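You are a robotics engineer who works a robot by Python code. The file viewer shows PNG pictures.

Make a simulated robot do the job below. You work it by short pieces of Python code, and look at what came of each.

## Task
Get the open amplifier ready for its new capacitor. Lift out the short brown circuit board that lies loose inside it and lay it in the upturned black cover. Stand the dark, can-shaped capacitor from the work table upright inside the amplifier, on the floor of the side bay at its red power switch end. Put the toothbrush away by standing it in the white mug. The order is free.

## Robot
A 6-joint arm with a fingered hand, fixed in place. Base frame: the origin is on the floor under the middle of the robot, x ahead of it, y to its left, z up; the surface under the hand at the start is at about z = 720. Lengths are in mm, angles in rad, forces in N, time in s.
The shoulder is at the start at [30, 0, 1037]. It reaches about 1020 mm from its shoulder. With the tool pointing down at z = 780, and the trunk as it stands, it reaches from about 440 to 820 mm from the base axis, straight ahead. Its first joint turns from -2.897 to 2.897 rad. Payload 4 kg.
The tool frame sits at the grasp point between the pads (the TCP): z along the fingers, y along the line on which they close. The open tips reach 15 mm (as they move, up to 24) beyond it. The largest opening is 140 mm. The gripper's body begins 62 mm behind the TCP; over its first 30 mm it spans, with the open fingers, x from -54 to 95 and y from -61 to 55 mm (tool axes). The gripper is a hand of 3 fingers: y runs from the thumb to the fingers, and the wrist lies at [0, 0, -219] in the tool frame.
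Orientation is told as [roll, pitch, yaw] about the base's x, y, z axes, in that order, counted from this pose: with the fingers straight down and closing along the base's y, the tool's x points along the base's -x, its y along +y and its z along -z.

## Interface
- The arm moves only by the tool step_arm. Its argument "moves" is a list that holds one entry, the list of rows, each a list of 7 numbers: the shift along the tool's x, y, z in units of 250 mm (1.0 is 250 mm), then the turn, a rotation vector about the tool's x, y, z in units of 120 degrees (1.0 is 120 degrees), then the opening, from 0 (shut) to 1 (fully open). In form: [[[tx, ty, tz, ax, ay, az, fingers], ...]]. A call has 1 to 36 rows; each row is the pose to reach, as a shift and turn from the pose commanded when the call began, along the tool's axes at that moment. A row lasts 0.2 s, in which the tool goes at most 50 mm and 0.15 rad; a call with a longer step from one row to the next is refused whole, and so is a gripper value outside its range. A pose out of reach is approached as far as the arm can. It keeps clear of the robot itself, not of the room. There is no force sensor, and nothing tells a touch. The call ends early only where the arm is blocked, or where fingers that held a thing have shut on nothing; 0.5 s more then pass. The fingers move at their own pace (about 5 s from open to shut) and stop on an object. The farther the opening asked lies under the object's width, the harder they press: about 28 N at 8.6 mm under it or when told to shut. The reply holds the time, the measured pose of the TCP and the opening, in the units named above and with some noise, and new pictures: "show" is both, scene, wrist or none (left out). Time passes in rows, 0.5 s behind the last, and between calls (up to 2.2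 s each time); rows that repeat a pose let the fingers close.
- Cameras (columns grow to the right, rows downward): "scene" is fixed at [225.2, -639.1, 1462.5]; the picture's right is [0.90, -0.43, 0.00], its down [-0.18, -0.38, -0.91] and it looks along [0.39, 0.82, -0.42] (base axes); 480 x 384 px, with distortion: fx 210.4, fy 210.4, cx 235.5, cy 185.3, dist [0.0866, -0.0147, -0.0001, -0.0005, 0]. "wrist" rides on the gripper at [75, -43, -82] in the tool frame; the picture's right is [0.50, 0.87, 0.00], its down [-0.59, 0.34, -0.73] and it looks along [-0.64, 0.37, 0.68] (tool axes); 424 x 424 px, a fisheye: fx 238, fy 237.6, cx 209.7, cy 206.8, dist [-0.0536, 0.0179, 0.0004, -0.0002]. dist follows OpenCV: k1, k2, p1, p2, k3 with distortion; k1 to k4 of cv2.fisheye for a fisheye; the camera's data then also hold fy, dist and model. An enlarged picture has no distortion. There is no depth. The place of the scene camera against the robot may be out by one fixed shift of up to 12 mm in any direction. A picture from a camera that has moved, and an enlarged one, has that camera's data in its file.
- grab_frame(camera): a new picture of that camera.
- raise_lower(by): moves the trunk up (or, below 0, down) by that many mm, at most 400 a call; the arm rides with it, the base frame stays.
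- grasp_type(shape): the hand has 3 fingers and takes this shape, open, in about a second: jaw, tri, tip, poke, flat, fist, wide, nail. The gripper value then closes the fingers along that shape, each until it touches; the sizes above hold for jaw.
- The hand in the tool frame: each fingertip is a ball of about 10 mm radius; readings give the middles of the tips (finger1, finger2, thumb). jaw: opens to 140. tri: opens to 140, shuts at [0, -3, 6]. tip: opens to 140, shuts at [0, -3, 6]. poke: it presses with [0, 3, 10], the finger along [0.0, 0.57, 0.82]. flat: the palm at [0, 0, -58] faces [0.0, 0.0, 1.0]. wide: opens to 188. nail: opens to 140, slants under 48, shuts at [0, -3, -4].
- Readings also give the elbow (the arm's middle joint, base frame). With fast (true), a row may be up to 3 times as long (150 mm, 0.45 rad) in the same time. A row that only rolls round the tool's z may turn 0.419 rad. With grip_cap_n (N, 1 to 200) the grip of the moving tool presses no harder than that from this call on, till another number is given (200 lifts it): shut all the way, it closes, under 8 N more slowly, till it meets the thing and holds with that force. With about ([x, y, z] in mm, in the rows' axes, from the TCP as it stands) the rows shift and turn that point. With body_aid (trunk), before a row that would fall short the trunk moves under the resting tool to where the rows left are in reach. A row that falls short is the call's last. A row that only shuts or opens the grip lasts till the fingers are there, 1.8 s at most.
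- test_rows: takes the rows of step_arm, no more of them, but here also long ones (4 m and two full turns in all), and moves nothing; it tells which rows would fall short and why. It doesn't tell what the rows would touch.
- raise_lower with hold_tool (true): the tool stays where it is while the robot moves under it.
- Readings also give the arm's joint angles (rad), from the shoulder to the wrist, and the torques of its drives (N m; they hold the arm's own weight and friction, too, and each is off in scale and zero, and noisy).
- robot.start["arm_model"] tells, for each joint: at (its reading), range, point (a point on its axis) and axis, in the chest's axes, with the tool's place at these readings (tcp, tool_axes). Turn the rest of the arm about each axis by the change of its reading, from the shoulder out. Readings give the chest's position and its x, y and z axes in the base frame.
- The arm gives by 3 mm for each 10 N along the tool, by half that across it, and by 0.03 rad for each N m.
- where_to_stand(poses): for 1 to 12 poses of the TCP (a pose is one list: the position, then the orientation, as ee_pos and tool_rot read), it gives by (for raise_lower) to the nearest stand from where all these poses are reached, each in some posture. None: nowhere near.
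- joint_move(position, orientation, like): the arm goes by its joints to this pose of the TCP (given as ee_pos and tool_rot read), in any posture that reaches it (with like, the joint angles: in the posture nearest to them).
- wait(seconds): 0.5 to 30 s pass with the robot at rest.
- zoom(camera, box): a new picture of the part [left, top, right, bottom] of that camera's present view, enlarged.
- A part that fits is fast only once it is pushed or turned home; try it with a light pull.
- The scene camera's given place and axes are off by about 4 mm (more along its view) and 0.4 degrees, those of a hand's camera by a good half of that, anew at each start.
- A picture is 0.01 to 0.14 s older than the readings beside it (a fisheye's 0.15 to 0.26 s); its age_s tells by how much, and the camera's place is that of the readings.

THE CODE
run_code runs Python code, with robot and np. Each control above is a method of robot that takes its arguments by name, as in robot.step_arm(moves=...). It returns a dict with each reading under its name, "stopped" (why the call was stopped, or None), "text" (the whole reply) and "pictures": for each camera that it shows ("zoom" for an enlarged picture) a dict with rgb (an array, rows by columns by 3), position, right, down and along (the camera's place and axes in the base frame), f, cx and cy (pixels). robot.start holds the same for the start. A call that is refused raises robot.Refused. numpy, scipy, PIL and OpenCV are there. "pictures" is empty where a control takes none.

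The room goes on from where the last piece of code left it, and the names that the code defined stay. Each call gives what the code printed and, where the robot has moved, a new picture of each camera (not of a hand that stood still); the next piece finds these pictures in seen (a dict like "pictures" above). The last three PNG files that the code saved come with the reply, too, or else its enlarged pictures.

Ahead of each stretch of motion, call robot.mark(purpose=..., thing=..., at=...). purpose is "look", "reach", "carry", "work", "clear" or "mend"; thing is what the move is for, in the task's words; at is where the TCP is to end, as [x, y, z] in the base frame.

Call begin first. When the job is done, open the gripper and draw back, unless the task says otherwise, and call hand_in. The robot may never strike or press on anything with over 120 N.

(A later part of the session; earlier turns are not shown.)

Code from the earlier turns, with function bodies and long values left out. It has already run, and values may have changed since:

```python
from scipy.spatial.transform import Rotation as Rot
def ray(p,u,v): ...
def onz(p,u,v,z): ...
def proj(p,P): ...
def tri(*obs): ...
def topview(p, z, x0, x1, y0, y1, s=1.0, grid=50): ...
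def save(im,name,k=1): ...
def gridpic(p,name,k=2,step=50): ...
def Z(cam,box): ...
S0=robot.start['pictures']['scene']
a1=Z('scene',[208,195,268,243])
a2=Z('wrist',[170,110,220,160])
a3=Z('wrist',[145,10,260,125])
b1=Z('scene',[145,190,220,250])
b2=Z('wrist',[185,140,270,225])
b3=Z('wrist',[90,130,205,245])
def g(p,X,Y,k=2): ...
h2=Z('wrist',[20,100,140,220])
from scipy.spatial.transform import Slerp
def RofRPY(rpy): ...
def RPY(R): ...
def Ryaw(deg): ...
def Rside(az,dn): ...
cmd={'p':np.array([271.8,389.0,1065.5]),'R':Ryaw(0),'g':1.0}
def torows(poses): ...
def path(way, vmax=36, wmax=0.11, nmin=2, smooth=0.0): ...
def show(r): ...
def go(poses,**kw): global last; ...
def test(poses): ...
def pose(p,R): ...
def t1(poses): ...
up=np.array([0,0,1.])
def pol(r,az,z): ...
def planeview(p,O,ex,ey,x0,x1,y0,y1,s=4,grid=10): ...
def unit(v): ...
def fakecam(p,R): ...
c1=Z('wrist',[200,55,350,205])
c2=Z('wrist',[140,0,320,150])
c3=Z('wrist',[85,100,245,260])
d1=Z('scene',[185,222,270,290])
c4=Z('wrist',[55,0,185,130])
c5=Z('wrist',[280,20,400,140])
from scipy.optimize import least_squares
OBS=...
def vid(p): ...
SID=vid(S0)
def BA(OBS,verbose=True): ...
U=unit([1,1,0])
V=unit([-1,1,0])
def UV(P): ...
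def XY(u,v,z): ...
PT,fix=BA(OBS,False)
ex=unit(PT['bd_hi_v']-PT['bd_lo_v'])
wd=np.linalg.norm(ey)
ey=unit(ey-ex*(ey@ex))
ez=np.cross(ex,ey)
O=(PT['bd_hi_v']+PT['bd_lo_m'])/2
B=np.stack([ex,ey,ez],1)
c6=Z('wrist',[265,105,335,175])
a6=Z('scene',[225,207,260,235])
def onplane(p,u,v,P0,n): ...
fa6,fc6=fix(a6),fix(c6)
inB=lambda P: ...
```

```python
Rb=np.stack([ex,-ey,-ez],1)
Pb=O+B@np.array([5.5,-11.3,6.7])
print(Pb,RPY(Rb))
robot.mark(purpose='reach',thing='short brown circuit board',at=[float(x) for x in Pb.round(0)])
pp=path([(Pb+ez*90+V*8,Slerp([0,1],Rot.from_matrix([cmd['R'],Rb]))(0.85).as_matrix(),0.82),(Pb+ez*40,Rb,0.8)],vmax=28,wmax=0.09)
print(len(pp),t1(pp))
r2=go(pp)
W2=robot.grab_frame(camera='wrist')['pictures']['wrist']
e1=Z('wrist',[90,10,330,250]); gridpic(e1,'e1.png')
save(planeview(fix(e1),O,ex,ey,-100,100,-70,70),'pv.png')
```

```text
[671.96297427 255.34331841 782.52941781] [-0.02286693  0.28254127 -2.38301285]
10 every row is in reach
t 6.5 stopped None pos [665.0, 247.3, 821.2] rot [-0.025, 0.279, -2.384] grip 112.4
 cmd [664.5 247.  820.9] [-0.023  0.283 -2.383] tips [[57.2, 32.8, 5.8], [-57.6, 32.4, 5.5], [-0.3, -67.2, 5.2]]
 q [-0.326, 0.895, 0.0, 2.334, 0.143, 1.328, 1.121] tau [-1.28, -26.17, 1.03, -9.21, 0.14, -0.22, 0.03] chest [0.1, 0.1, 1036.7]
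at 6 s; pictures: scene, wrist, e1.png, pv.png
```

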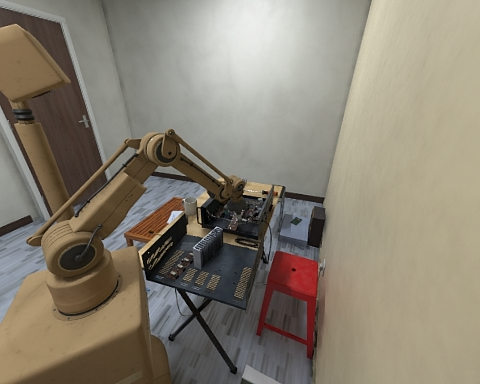

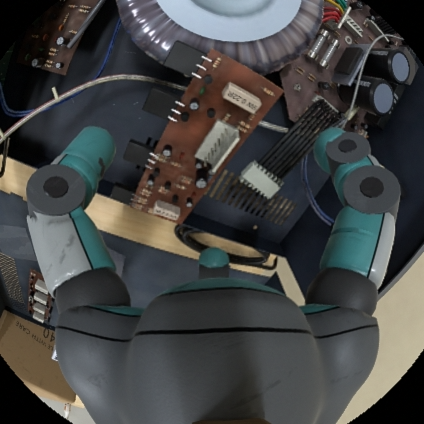

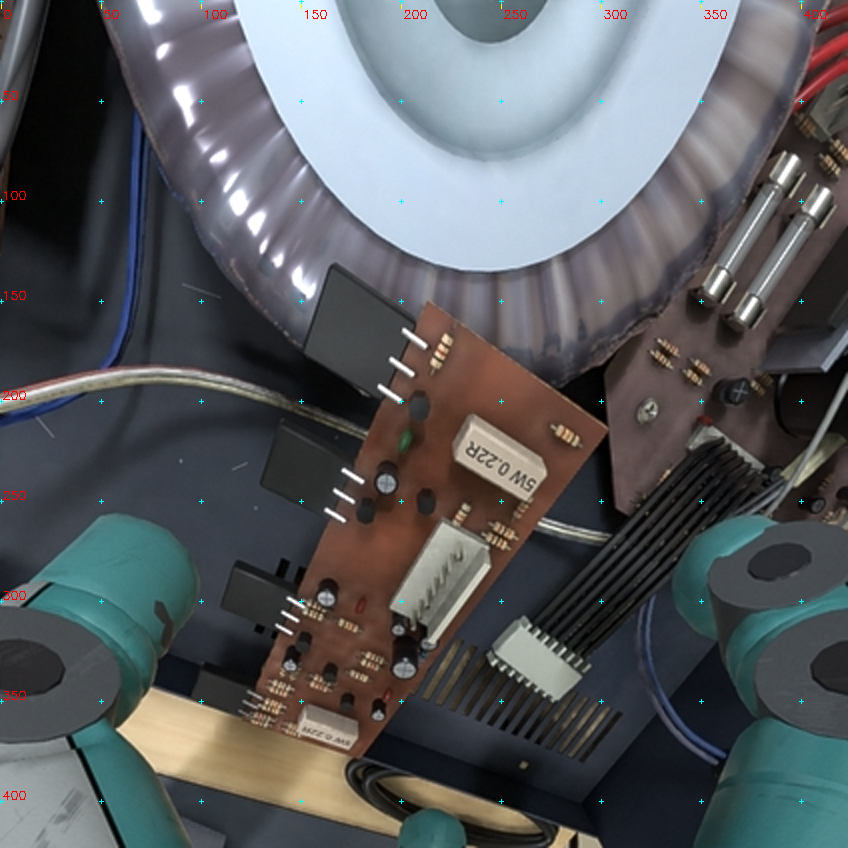

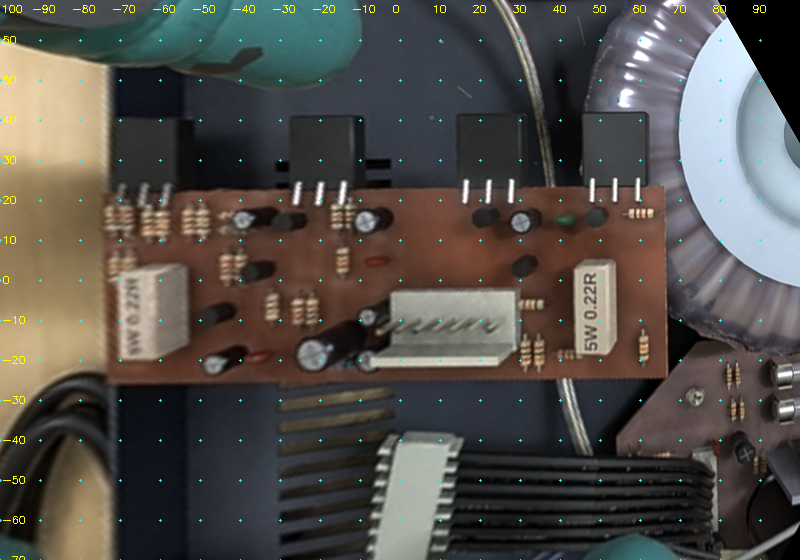

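```python
OBS['bd_hi_v'].append(g(e1,428,301));OBS['bd_hi_m']=[g(a6,500,145),g(e1,608,427)]
OBS['bd_lo_m'].append(g(e1,357,761))
OBS['bigcap'].append(g(e1,404,667));OBS['cap1'].append(g(e1,326,599));OBS['cap2'].append(g(e1,386,483))
OBS['cap3'].append(g(e1,378,715));OBS['cap4'].append(g(e1,290,665));OBS['tr4'].append(g(e1,332,264))
OBS['conn_a']=[];OBS['conn_b']=[]
OBS['near_tip']=[g(a6,457,349),g(c6,262,517),g(e1,486,656)]
OBS['vent0'].append(g(e1,622,715))
OBS['psu_screw']=[g(a6,654,334),g(e1,648,410)]
OBS['scratch']=[g(c1,322,241),g(e1,240,466)]
OBS['speck']=[g(c1,285,191),g(e1,181,460)]
OBS['hole']=[g(c1,252,700),g(e1,523,765)]
PT,fix=BA(OBS)
```

```text
scene [ 1.5  3.2 -6.7] [-0.48 -0.1  -0.12] wrist [-1.9 -1.1 -1.1] [ 0.04 -0.2   0.03]
cov_top [400.4 341.1 848.8] uv [524.3 -41.9] [0.1, 0.1, 0.1]
cov_bot [399.7 340.6 720.2] uv [523.5 -41.8] [0.1, 0.2, 0.2]
front_top [482.8 335.6 868.3] uv [ 578.7 -104.1] [0.3, 0.4, 0.3]
front_in [505.7 320.3 864.7] uv [ 584.1 -131.1] [0.1, 0.1]
bolt [712.8 363.2 803.2] uv [ 760.8 -247.2] [1.0, 0.4, 1.3]
bd_hi_v [690.1 321.9 795.9] uv [ 715.6 -260.4] [0.1, 0.2, 0.2]
bd_hi_m [722.  289.5 795.3] uv [ 715.3 -305.8] [0.2, 0.2]
bd_lo_v [595.6 232.3 758. ] uv [ 585.4 -256.9] [0.4, 0.4]
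bd_lo_m [628.4 198.4 758. ] uv [ 584.7 -304.1] [0.4, 1.0, 1.1]
bigcap [659.7 244.2 786.1] uv [ 639.2 -293.9] [0.2, 0.3, 0.3]
cap1 [646.4 270.4 783.8] uv [ 648.2 -265.9] [0.0, 0.1, 0.1]
cap2 [671.4 294.4 794.9] uv [ 682.9 -266.6] [0.1, 0.3, 0.6, 0.3]
cap3 [644.8 223.7 772.8] uv [ 614.1 -297.8] [0.0, 0.0, 0.0]
cap4 [626.8 252.9 777.4] uv [ 622.  -264.4] [0.3, 0.2, 0.2]
tr4 [674.2 332.6 795.6] uv [ 711.9 -241.6] [0.2, 0.4, 0.1, 0.4]
tscrew [302.1 377.6 718.6] uv [480.7  53.4] [0.0, 0.0]
brush_j [283.4 367.3 723.3] uv [460.1  59.3] [0.4, 0.4]
crumb [369.9 394.  721.1] uv [540.1  17. ] [0.2, 0.2]
dot1 [370.8 345.6 719.5] uv [506.6 -17.9] [0.1, 0.1]
hs_a [516.6 185.5 825.6] uv [ 496.5 -234.1] [0.0, 0.0]
hs_b [538.2 152.4 825.4] uv [ 488.4 -272.8] [0.3, 0.3]
hs_ring [472.  149.1 825.9] uv [ 439.2 -228.3] [0.2, 0.2, 0.2]
scr1 [520.9 -23.5 722.5] uv [ 351.7 -385. ] [0.0, 0.0]
scr2 [493.9 -67.5 722.9] uv [ 301.5 -397. ] [0.0, 0.0]
tab1 [637.6 101.7 719.8] uv [ 522.8 -379. ] [0.1, 0.1]
tab2 [652.1  88.1 719.9] uv [ 523.4 -398.8] [0.0, 0.0]
floorbd [604.4 374.1 768.3] uv [ 691.9 -162.9] [0.1, 0.1]
topbd [665.9 427.9 831.4] uv [ 773.5 -168.3] [0.4, 0.4]
tie2 [586.9 335.2 768.9] uv [ 652. -178.] [0.6, 0.6]
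blue_end [645.7 378.5 742. ] uv [ 724.2 -189. ] [0.1, 0.1]
mug [475.2 531.8 813.4] uv [712.1  40. ] [0.3, 0.3]
vent0 [741.6 158.7 731.7] uv [ 636.6 -412.2] [0.2, 0.3, 0.5]
near_tip [684.4 237.6 785.7] uv [ 651.9 -315.9] [0.9, 1.0, 1.5]
psu_screw [756.2 280.6 743. ] uv [ 733.1 -336.3] [0.1, 0.1]
scratch [628.6 304.3 731.1] uv [ 659.7 -229.2] [0.1, 0.1]
speck [612.  311.5 731. ] uv [ 653.  -212.5] [0.0, 0.0]
hole [692.7 145.8 729.8] uv [ 592.9 -386.7] [0.1, 0.1]
at 6 s; pictures: none, as the robot has not moved
```

```python
C=np.array([PT[k] for k in ('bd_hi_v','bd_hi_m','bd_lo_m','bd_lo_v')])
O=C.mean(0);ex=unit(C[0]+C[1]-C[2]-C[3]);ey=C[0]+C[3]-C[1]-C[2];ey=unit(ey-ex*(ey@ex));ez=np.cross(ex,ey);B=np.stack([ex,ey,ez],1)
print(O,ex,ey)
save(np.vstack([planeview(fix(c),O,ex,ey,-80,80,-35,50,s=5) for c in (e1,c1)]),'pv.png')
```

```text
[659.04339524 260.53259375 776.80520422] [0.69294074 0.66573    0.27683335] [-0.69451377  0.71943102  0.00834466]
at 6 s; pictures: pv.png
```

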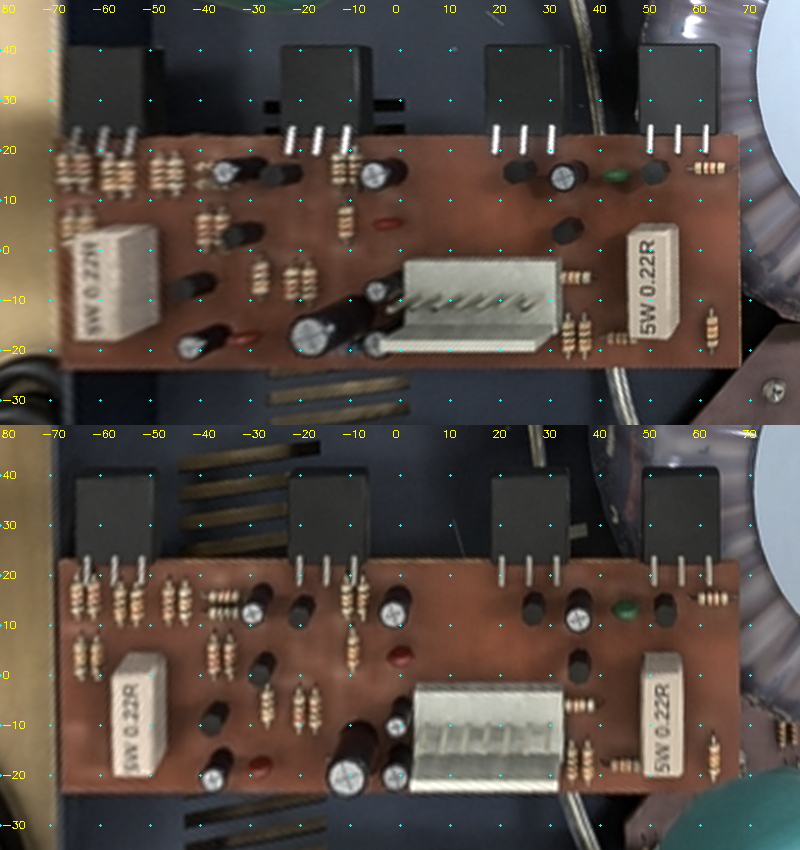

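```python
Rb=np.stack([ex,-ey,-ez],1)
Pb=O+B@np.array([5.6,-11.3,6.2])
robot.mark(purpose='reach',thing='short brown circuit board',at=[float(x) for x in Pb.round(0)])
pp=path([(Pb,Rb,0.78)],vmax=10)
pp+=[(Pb,Rb,0.41)]
print(len(pp),t1(pp))
r3=go(pp,grip_cap_n=12)
e2=Z('wrist',[70,60,350,290]); gridpic(e2,'e2.png')
a7=Z('scene',[208,195,268,243]); gridpic(a7,'a7.png')
```

```text
6 every row is in reach
t 9.6 stopped None pos [670.0, 255.3, 783.6] rot [-0.004, 0.276, -2.379] grip 62.6
 cmd [669.6 254.9 784.2] [-0.009  0.28  -2.376] tips [[33.4, 18.7, 3.9], [-32.7, 19.2, 3.8], [0.2, -42.0, 5.2]]
 q [-0.342, 0.981, 0.0, 2.382, 0.122, 1.319, 1.134] tau [-0.92, -26.56, 1.41, -8.95, 0.14, -0.21, 0.03] chest [0.2, 0.2, 1036.6]
at 10 s; pictures: scene, wrist, e2.png, a7.png
```

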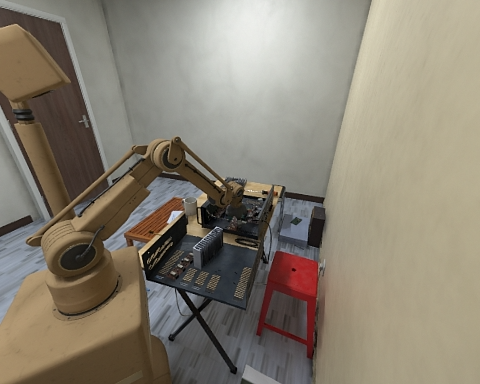

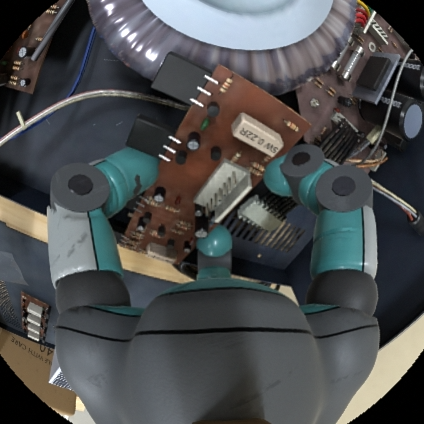

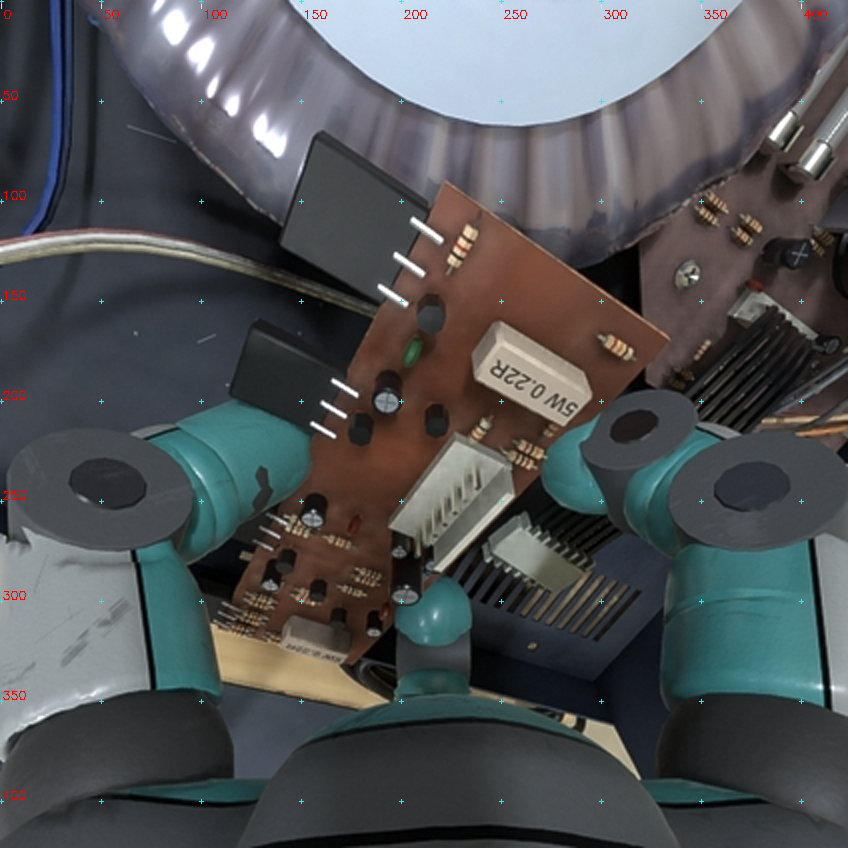

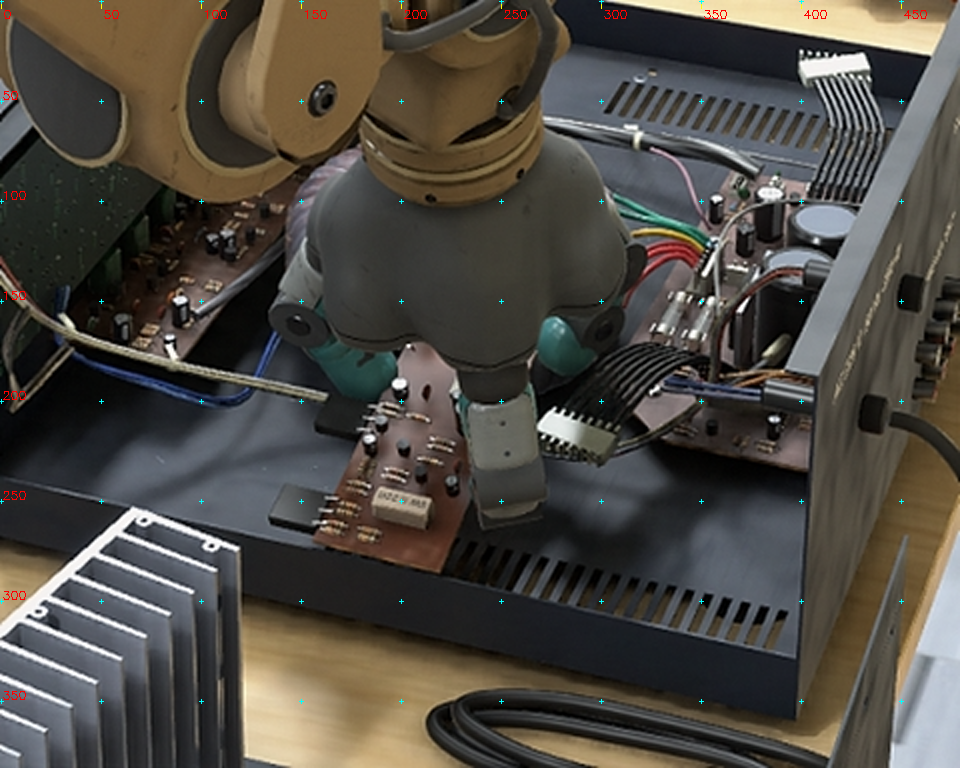

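```python
def pnp(p,pairs,R_init,t_init):
    Pm=np.array([m for m,_ in pairs],float);uv=np.array([[q[0]/2-.5,q[1]/2-.5] for _,q in pairs])
    def res(x): return (proj(p,(Rot.from_rotvec(x[:3]).as_matrix()@R_init@Pm.T).T+t_init+x[3:])-uv).ravel()
    s=least_squares(res,np.zeros(6));return Rot.from_rotvec(s.x[:3]).as_matrix()@R_init,t_init+s.x[3:],np.abs(s.fun).max()
BM={k:B.T@(PT[k]-O) for k in ('bd_hi_v','bd_hi_m','bd_lo_m','bd_lo_v','tr4','cap1','cap2','cap3','cap4','bigcap')}
Rn,tn,e=pnp(fix(e2),[(BM['bd_hi_v'],(445,181)),(BM['bd_hi_m'],(669,339)),(BM['tr4'],(319,131)),(BM['cap2'],(386,401)),(BM['cap1'],(312,518)),(BM['cap3'],(374,631)),(BM['cap4'],(269,583)),(BM['bigcap'],(405,595))],B,O)
print('board moved',inB(tn),np.degrees(Rot.from_matrix(B.T@Rn).as_rotvec()).round(1),e)
for t in r3['fingertips']: print('tip in board frame',(Rn.T@(cmd['p']+cmd['R']@np.array(t)-tn)).round(1))
e3=Z('wrist',[100,125,180,205]);e4=Z('wrist',[245,135,325,215]);e5=Z('wrist',[180,205,250,275])
save(np.hstack([q['rgb'] for q in (e3,e4,e5)]),'e345.png')
```

```text
board moved [-1.1 -0.6  0.1] [-3.  -0.2 -0.5] 1.4503052839992847
tip in board frame [ 40.3 -29.2   0.5]
tip in board frame [-25.8 -30.2   0.8]
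tip in board frame [ 6.6 31.2  2.4]
at 10 s; pictures: e345.png
```

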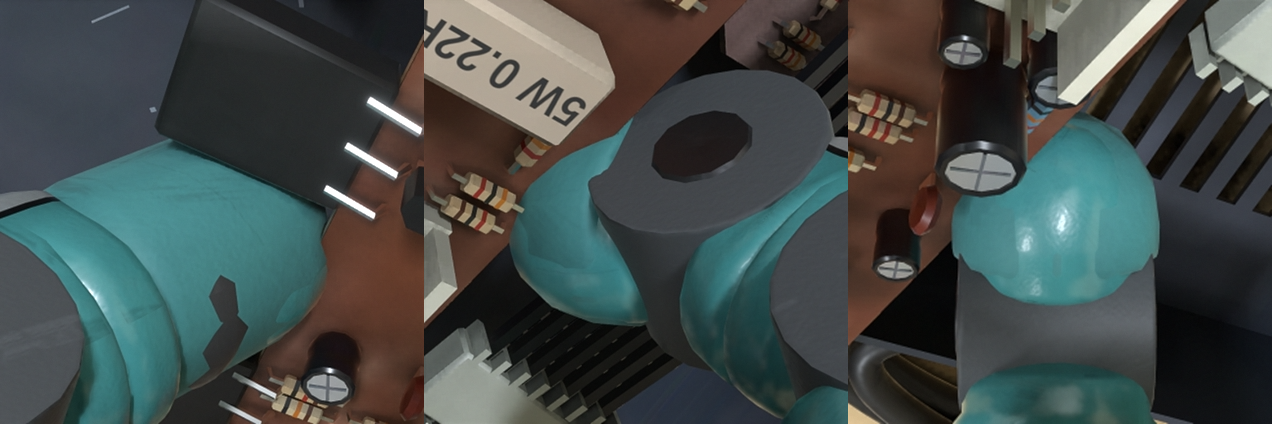

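```python
Pc=XY(440,-355,735)
robot.mark(purpose='carry',thing='short brown circuit board',at=[float(x) for x in Pc.round(0)])
pp=path([(Pb+unit(ez+up)*35,Rb,0.41)],vmax=9)
r4=go(pp)
e6=Z('wrist',[70,60,350,290]); gridpic(e6,'e6.png')
a8=Z('scene',[208,195,268,243]); gridpic(a8,'a8.png')
```

```text
t 11.1 stopped None pos [666.7, 251.4, 819.0] rot [-0.004, 0.276, -2.379] grip 61.9
 cmd [666.1 251.4 818.9] [-0.009  0.28  -2.376] tips [[33.4, 18.7, 3.9], [-32.5, 19.1, 4.8], [0.2, -42.0, 5.2]]
 q [-0.339, 0.902, 0.0, 2.332, 0.122, 1.321, 1.131] tau [-0.83, -25.03, 0.89, -9.07, 0.15, -0.34, 0.02] chest [0.2, 0.2, 1036.6]
at 11 s; pictures: scene, wrist, e6.png, a8.png
```

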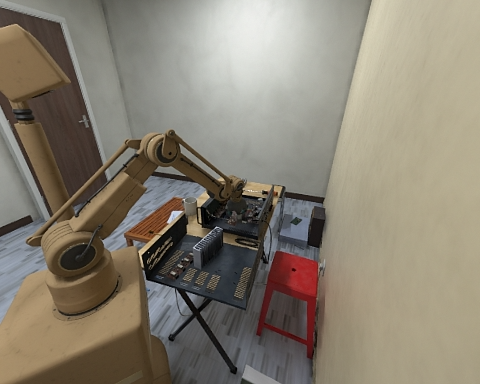

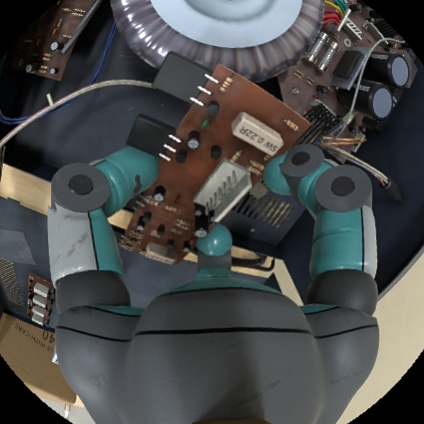

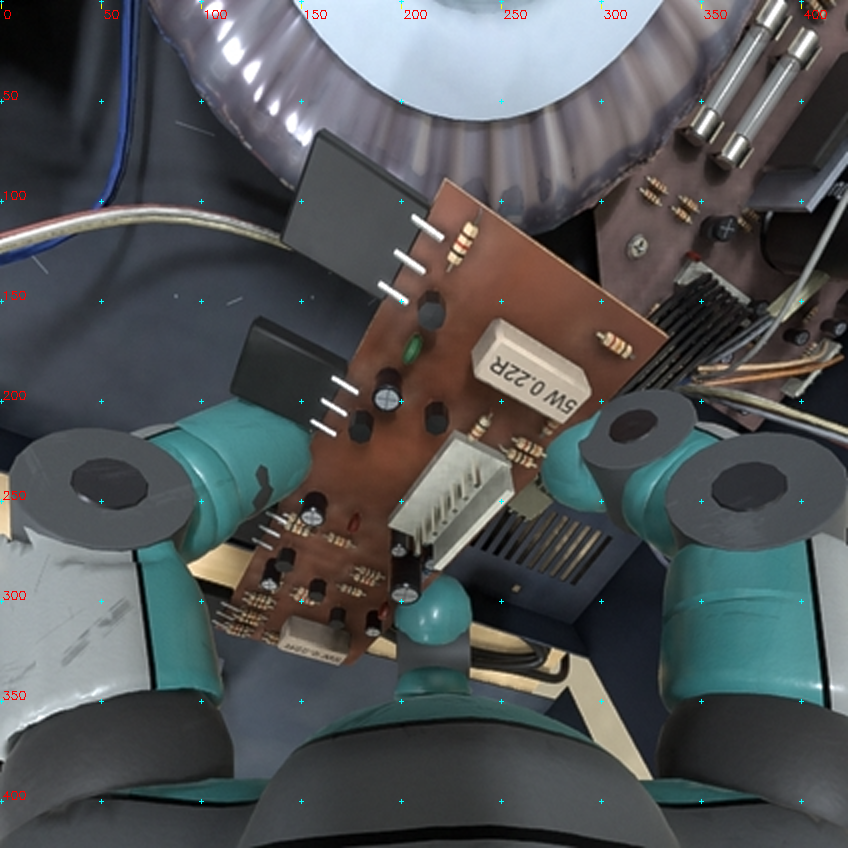

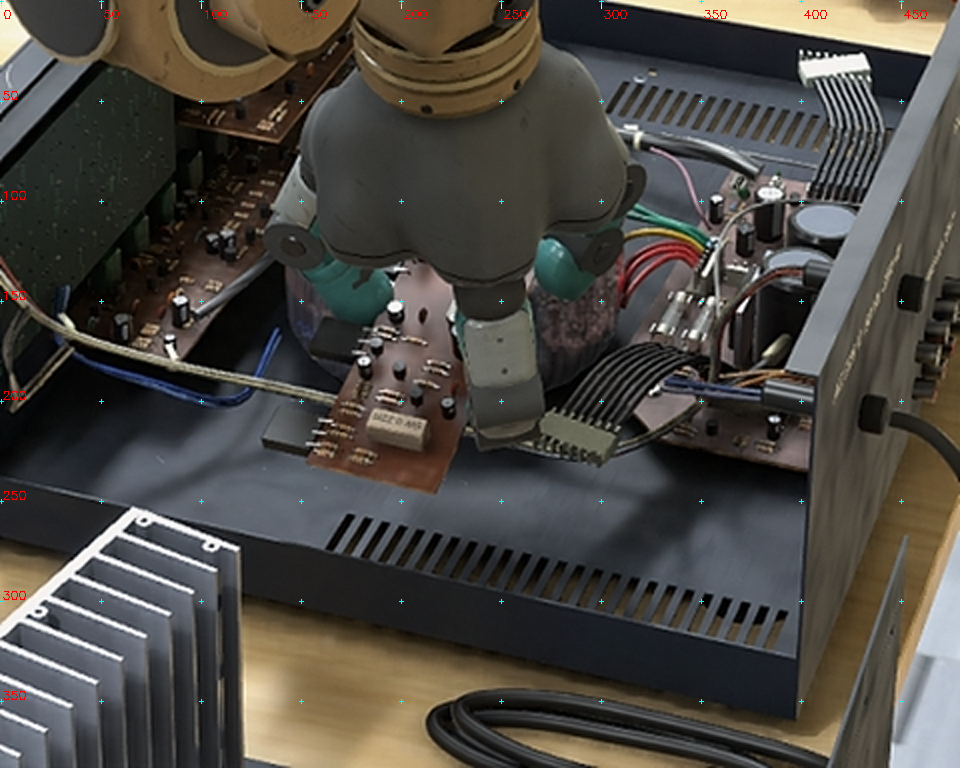

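```python
im1=planeview(fix(d1),[0,0,721],U,V,220,600,-500,-180,s=2,grid=20)
im2=planeview(fix(c3),[0,0,721],U,V,220,600,-500,-180,s=2,grid=20)
save(np.hstack([im1,im2]),'pv.png')
f1,f3=fix(d1),fix(c3)
print('hs top',[UV(onz(*g(f1,*q),825.5)).round(1) for q in [(353,62),(428,91),(173,331),(89,295)]])
print('wall base',[UV(onz(*g(f3,*q),721)).round(1) for q in [(826,563),(290,737)]])
print('wall top',[UV(onz(*g(f1,*q),849)).round(1) for q in [(900,82),(695,697)]])
print('screws',[UV(onz(*g(f1,*q),723)).round(1) for q in [(348,564),(393,548),(572,575),(556,686)]])
Rn,tn,e=pnp(fix(e6),[(BM['bd_hi_v'],(446,178)),(BM['bd_hi_m'],(669,337)),(BM['tr4'],(321,128)),(BM['cap2'],(386,398)),(BM['cap1'],(312,516)),(BM['cap3'],(373,631)),(BM['cap4'],(268,582)),(BM['bigcap'],(405,594))],B,O+[0,0,35])
Rbt=cmd['R'].T@Rn;tbt=cmd['R'].T@(tn-cmd['p']);print(Rbt.round(3),tbt.round(1),e)
```

```text
hs top [array([ 496.6, -234.1,  825.5]), array([ 488.5, -273.1,  825.5]), array([ 319.5, -239.8,  825.5]), array([ 326.1, -200.3,  825.5])]
wall base [array([ 535.1, -466.6,  721. ]), array([ 216.5, -474.4,  721. ])]
wall top [array([ 532.3, -468.9,  849. ]), array([ 209.5, -476.7,  849. ])]
screws [array([ 326.6, -304.6,  723. ]), array([ 339.7, -317.9,  723. ]), array([ 350.9, -388.2,  723. ]), array([ 300.5, -399.7,  723. ])]
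[[ 1.     0.011  0.004]
 [ 0.011 -0.998 -0.06 ]
 [ 0.004  0.06  -0.998]] [ -7.6 -10.4   5.2] 1.4399614330749273
at 11 s; pictures: pv.png
```

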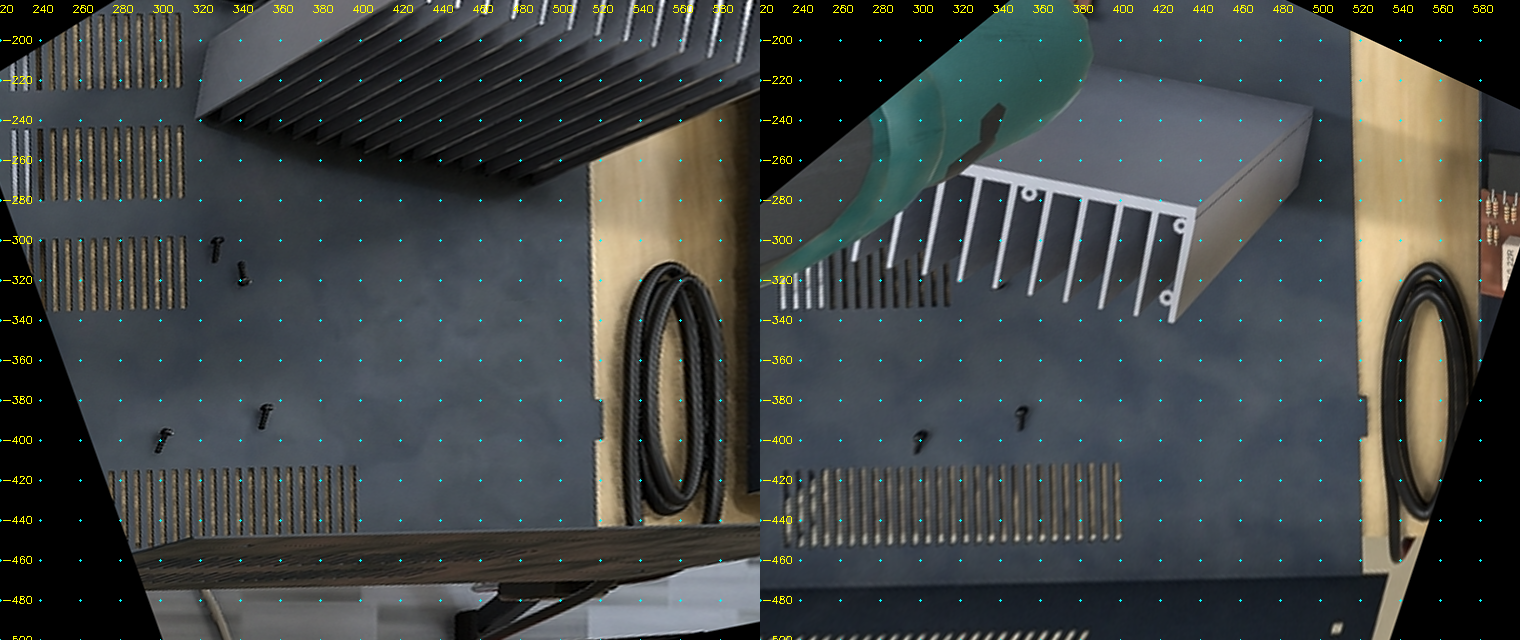

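```python
print('rear panel',UV(onz(*g(fix(a1),797,718),729)).round(1),UV(onz(*g(fix(a1),815,375),865)).round(1),UV(onz(*g(fix(a1),785,368),865)).round(1))
Rc=Ryaw(-135)
Pc=XY(441.5,-368,736.0)
robot.mark(purpose='carry',thing='short brown circuit board',at=[float(x) for x in Pc.round(0)])
sl=Slerp([0,1],Rot.from_matrix([cmd['R'],Rc]))
pp=path([(XY(600,-320,855),sl(0.7).as_matrix(),0.41),(XY(505,-352,848),Rc,0.41),(XY(448,-367,795),Rc,0.41),(Pc+[0,0,12],Rc,0.41)],vmax=24,wmax=0.07)
pp=pp[:-1]+[(Pc+[0,0,h],Rc,0.41) for h in (8,3,0)]
for q in pp: print(UV(q[0]).round(0),end=' ')
print(len(pp),t1(pp))
r5=go(pp)
d2=Z('scene',[185,222,270,290]); gridpic(d2,'d2.png')
e7=Z('wrist',[70,60,350,290]); gridpic(e7,'e7.png')
```

```text
rear panel [ 585.3 -428.8  729. ] [ 582.4 -428.4  865. ] [ 583.  -418.6  865. ]
[ 645. -295.  823.] [ 636. -302.  834.] [ 620. -310.  848.] [ 600. -320.  855.] [ 576. -330.  854.] [ 549. -339.  853.] [ 523. -347.  850.] [ 500. -353.  847.] [ 477. -360.  834.] [ 457. -365.  812.] [ 447. -367.  790.] [ 443. -368.  769.] [ 442. -368.  754.] [ 442. -368.  744.] [ 442. -368.  739.] [ 442. -368.  736.] 16 every row is in reach
t 14.8 stopped None pos [572.4, 51.4, 738.4] rot [-0.002, 0.001, -2.36] grip 63.4
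 cmd [572.4  52.  736. ] [ 0.     0.    -2.356] tips [[33.4, 18.7, 3.9], [-33.3, 19.5, 4.7], [0.2, -42.0, 5.2]]
 q [-0.093, 0.923, 0.0, 2.665, 0.003, 1.571, 0.881] tau [-0.13, -21.33, 1.26, -5.03, -0.24, 0.24, -0.06] chest [-0.1, 0.1, 1036.7]
at 15 s; pictures: scene, wrist, d2.png, e7.png
```

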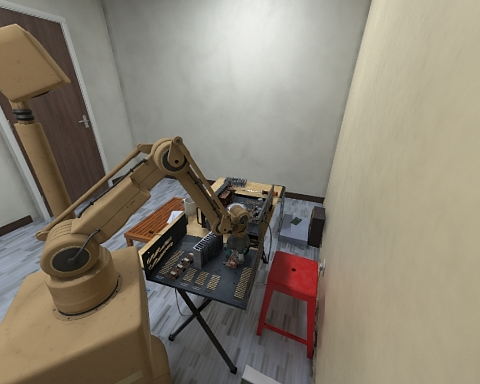

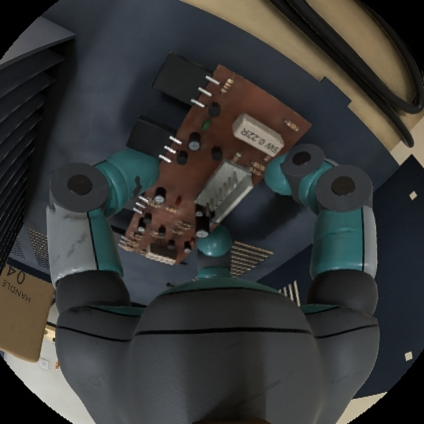

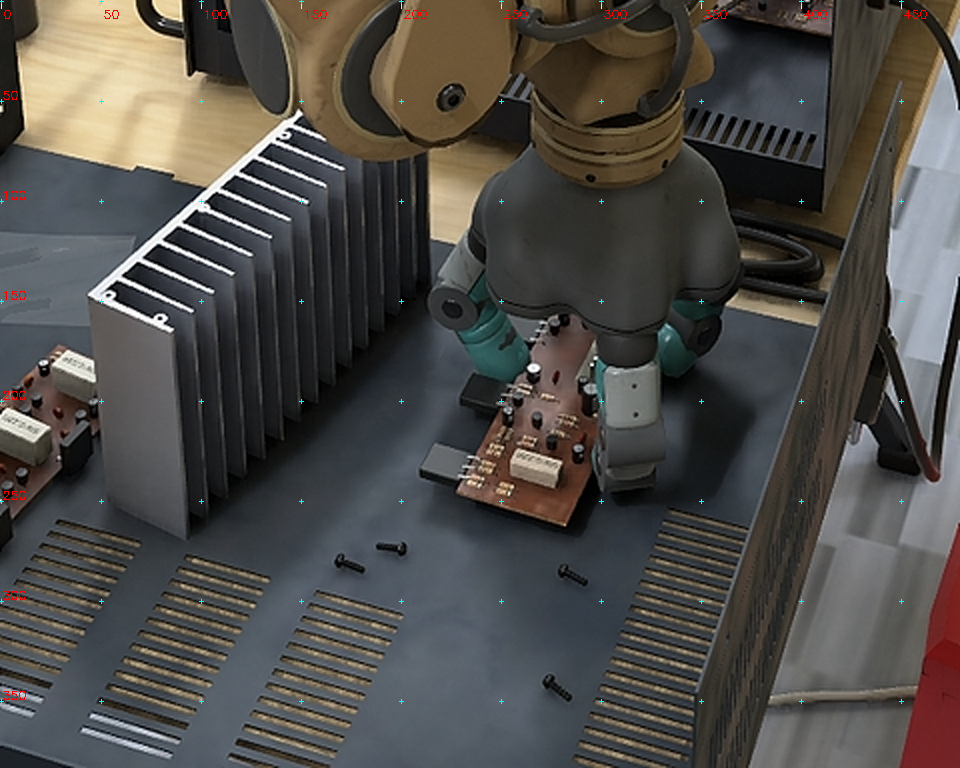

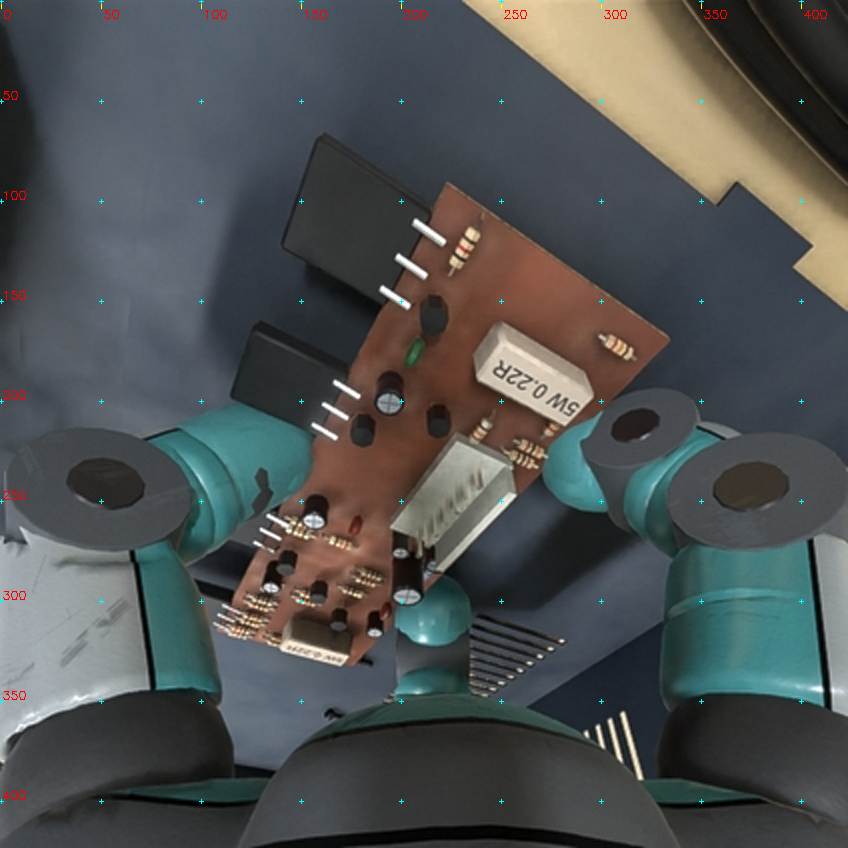

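```python
Pup=XY(452,-360,850)
robot.mark(purpose='clear',thing='short brown circuit board',at=[float(x) for x in Pup.round(0)])
pp=[(Pc+[0,0,h],Rc,gg) for h,gg in [(1.5,0.46),(2.2,0.50),(2.5,0.54),(2.5,0.58)]]
keep=dict(cmd);cmd.update(p=pp[-1][0],g=0.58)
pp+=path([(XY(442,-368,775),Rc,0.58),(Pup,Ryaw(-132),0.58)],vmax=22);cmd.update(keep)
print(len(pp),t1(pp))
r6=go(pp)
d3=Z('scene',[185,222,270,290]); gridpic(d3,'d3.png')
a9=Z('scene',[200,195,268,245]); gridpic(a9,'a9.png')
W3=robot.grab_frame(camera='wrist')['pictures']['wrist']
save(planeview(fix(W3),[0,0,724],U,V,300,600,-500,-240,s=2.5,grid=20),'pv.png')
```

```text
11 every row is in reach
t 18.2 stopped None pos [573.6, 64.1, 850.1] rot [-0.001, -0.002, -2.309] grip 81.9
 cmd [574.2  65.1 850. ] [ 0.     0.    -2.304] tips [[44.3, 25.7, 6.3], [-44.9, 25.8, 5.8], [0.0, -50.5, 6.1]]
 q [-0.117, 0.67, 0.0, 2.421, -0.002, 1.571, 0.855] tau [-0.71, -21.14, 0.8, -7.95, 0.02, 0.09, 0.12] chest [0.1, 0.1, 1036.6]
at 18 s; pictures: scene, wrist, d3.png, a9.png, pv.png
```

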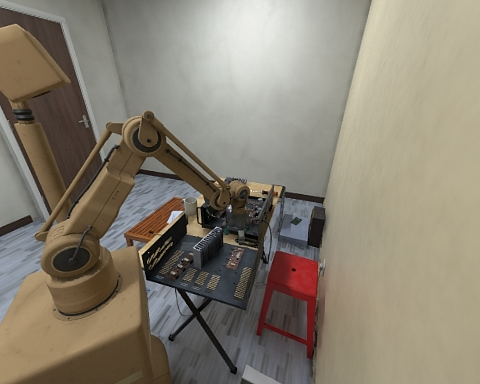

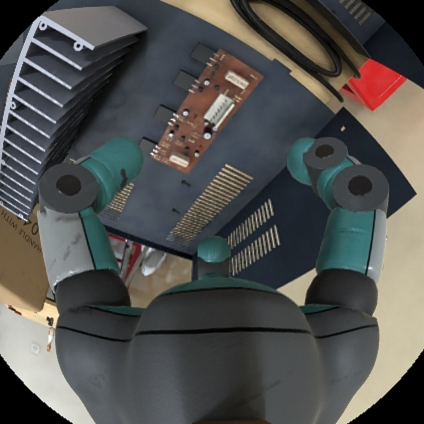

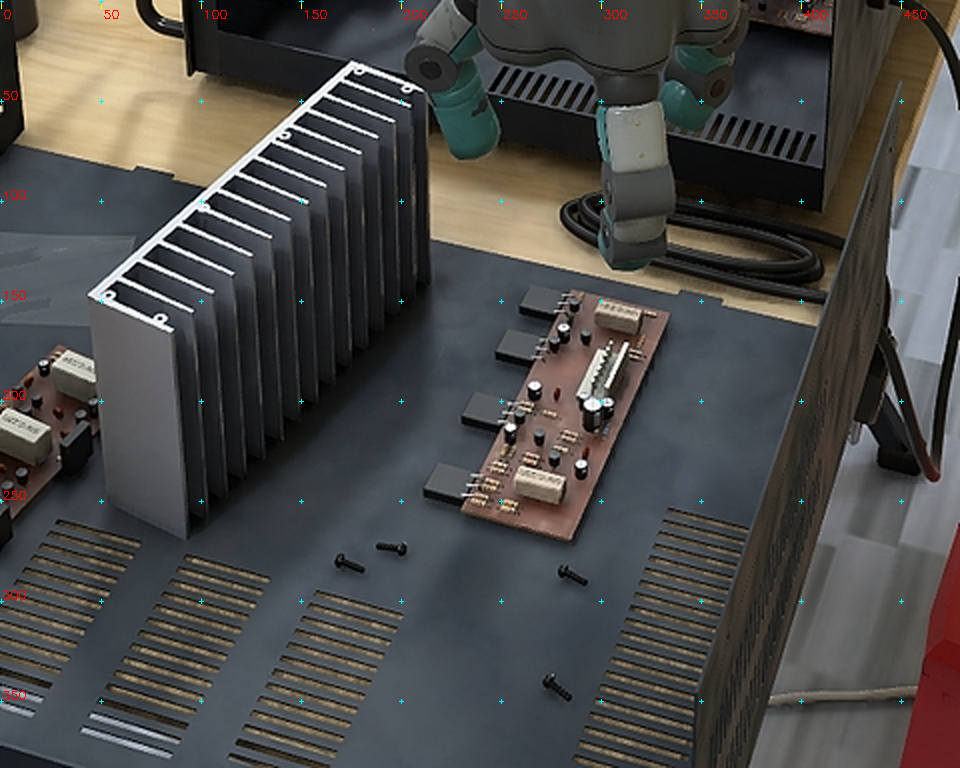

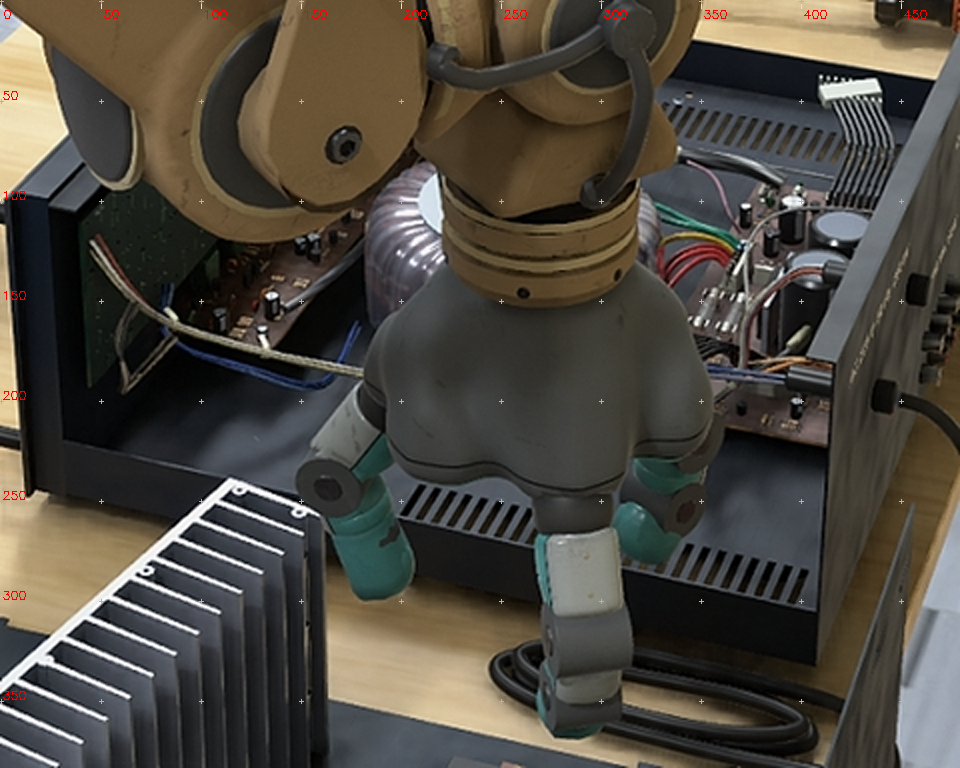

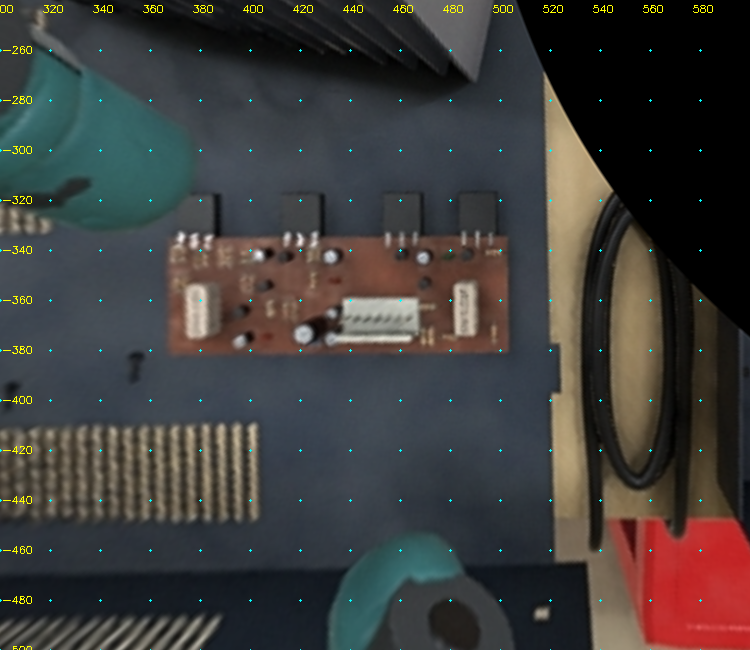

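```python
fa2=fix(a2)
for z in (765,770,775): print(z,[onz(*g(fa2,*q),z).round(1) for q in [(402,524),(292,520),(514,520)]])
print('base',[onz(*g(fa2,*q),720).round(1) for q in [(415,265),(310,360),(518,360)]])
print('tri',tri(g(fa2,402,524),g(fix(b1),514,352)))
cap=onz(*g(fa2,402,524),770)
Rk=Ryaw(-35)
robot.mark(purpose='reach',thing='dark can-shaped capacitor',at=[float(cap[0].round()),float(cap[1].round()),758])
pp=path([(XY(485,-290,915),Ryaw(-115),0.56),(XY(570,-60,925),Ryaw(-52),0.48),([cap[0],cap[1]-3,880],Ryaw(-38),0.44),([cap[0],cap[1],825],Rk,0.42)],vmax=34)
for q in pp: print(UV(q[0]).round(0),end=' ')
s=t1(pp);print(len(pp),s)
if s.startswith('every'):
    r7=go(pp)
    k1=Z('wrist',[150,50,280,180]); gridpic(k1,'k1.png')
    a10=Z('scene',[200,195,268,245]); gridpic(a10,'a10.png')
    b4=Z('scene',[145,180,220,240]); gridpic(b4,'b4.png')
```

```text
765 [array([414.1, 428.9, 765. ]), array([421. , 415.7, 765. ]), array([406. , 441.8, 765. ])]
770 [array([411.3, 427.8, 770. ]), array([418.1, 414.7, 770. ]), array([403.3, 440.5, 770. ])]
775 [array([408.5, 426.6, 775. ]), array([415.2, 413.8, 775. ]), array([400.6, 439.2, 775. ])]
base [array([401.7, 422.1, 720. ]), array([422.3, 415.4, 720. ]), array([407.2, 441.7, 720. ])]
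tri (array([415.7, 429.5, 762.4]), [0.1, 0.1])
[ 454. -355.  856.] [ 461. -341.  873.] [ 471. -320.  896.] [ 482. -296.  914.] [ 493. -271.  917.] [ 503. -247.  919.] [ 512. -224.  920.] [ 521. -200.  922.] [ 530. -177.  923.] [ 538. -153.  924.] [ 547. -129.  924.] [ 555. -104.  925.] [564. -78. 925.] [573. -50. 924.] [584. -13. 907.] [591.   9. 881.] [593.  11. 855.] [593.  12. 833.] [593.  12. 825.] 19 every row is in reach
t 22.5 stopped None pos [412.8, 429.0, 827.0] rot [0.001, 0.0, -0.612] grip 60.5
 cmd [411.3 427.8 825. ] [ 0.     0.    -0.611] tips [[34.6, 19.5, 5.0], [-34.0, 19.6, 4.5], [-0.1, -39.7, 5.1]]
 q [-0.843, 0.768, 0.0, 2.424, 0.0, 1.571, -0.117] tau [-1.04, -23.56, 1.16, -8.04, 0.01, 0.19, 0.11] chest [-0.0, 0.2, 1036.7]
at 23 s; pictures: scene, wrist, k1.png, a10.png, b4.png
```

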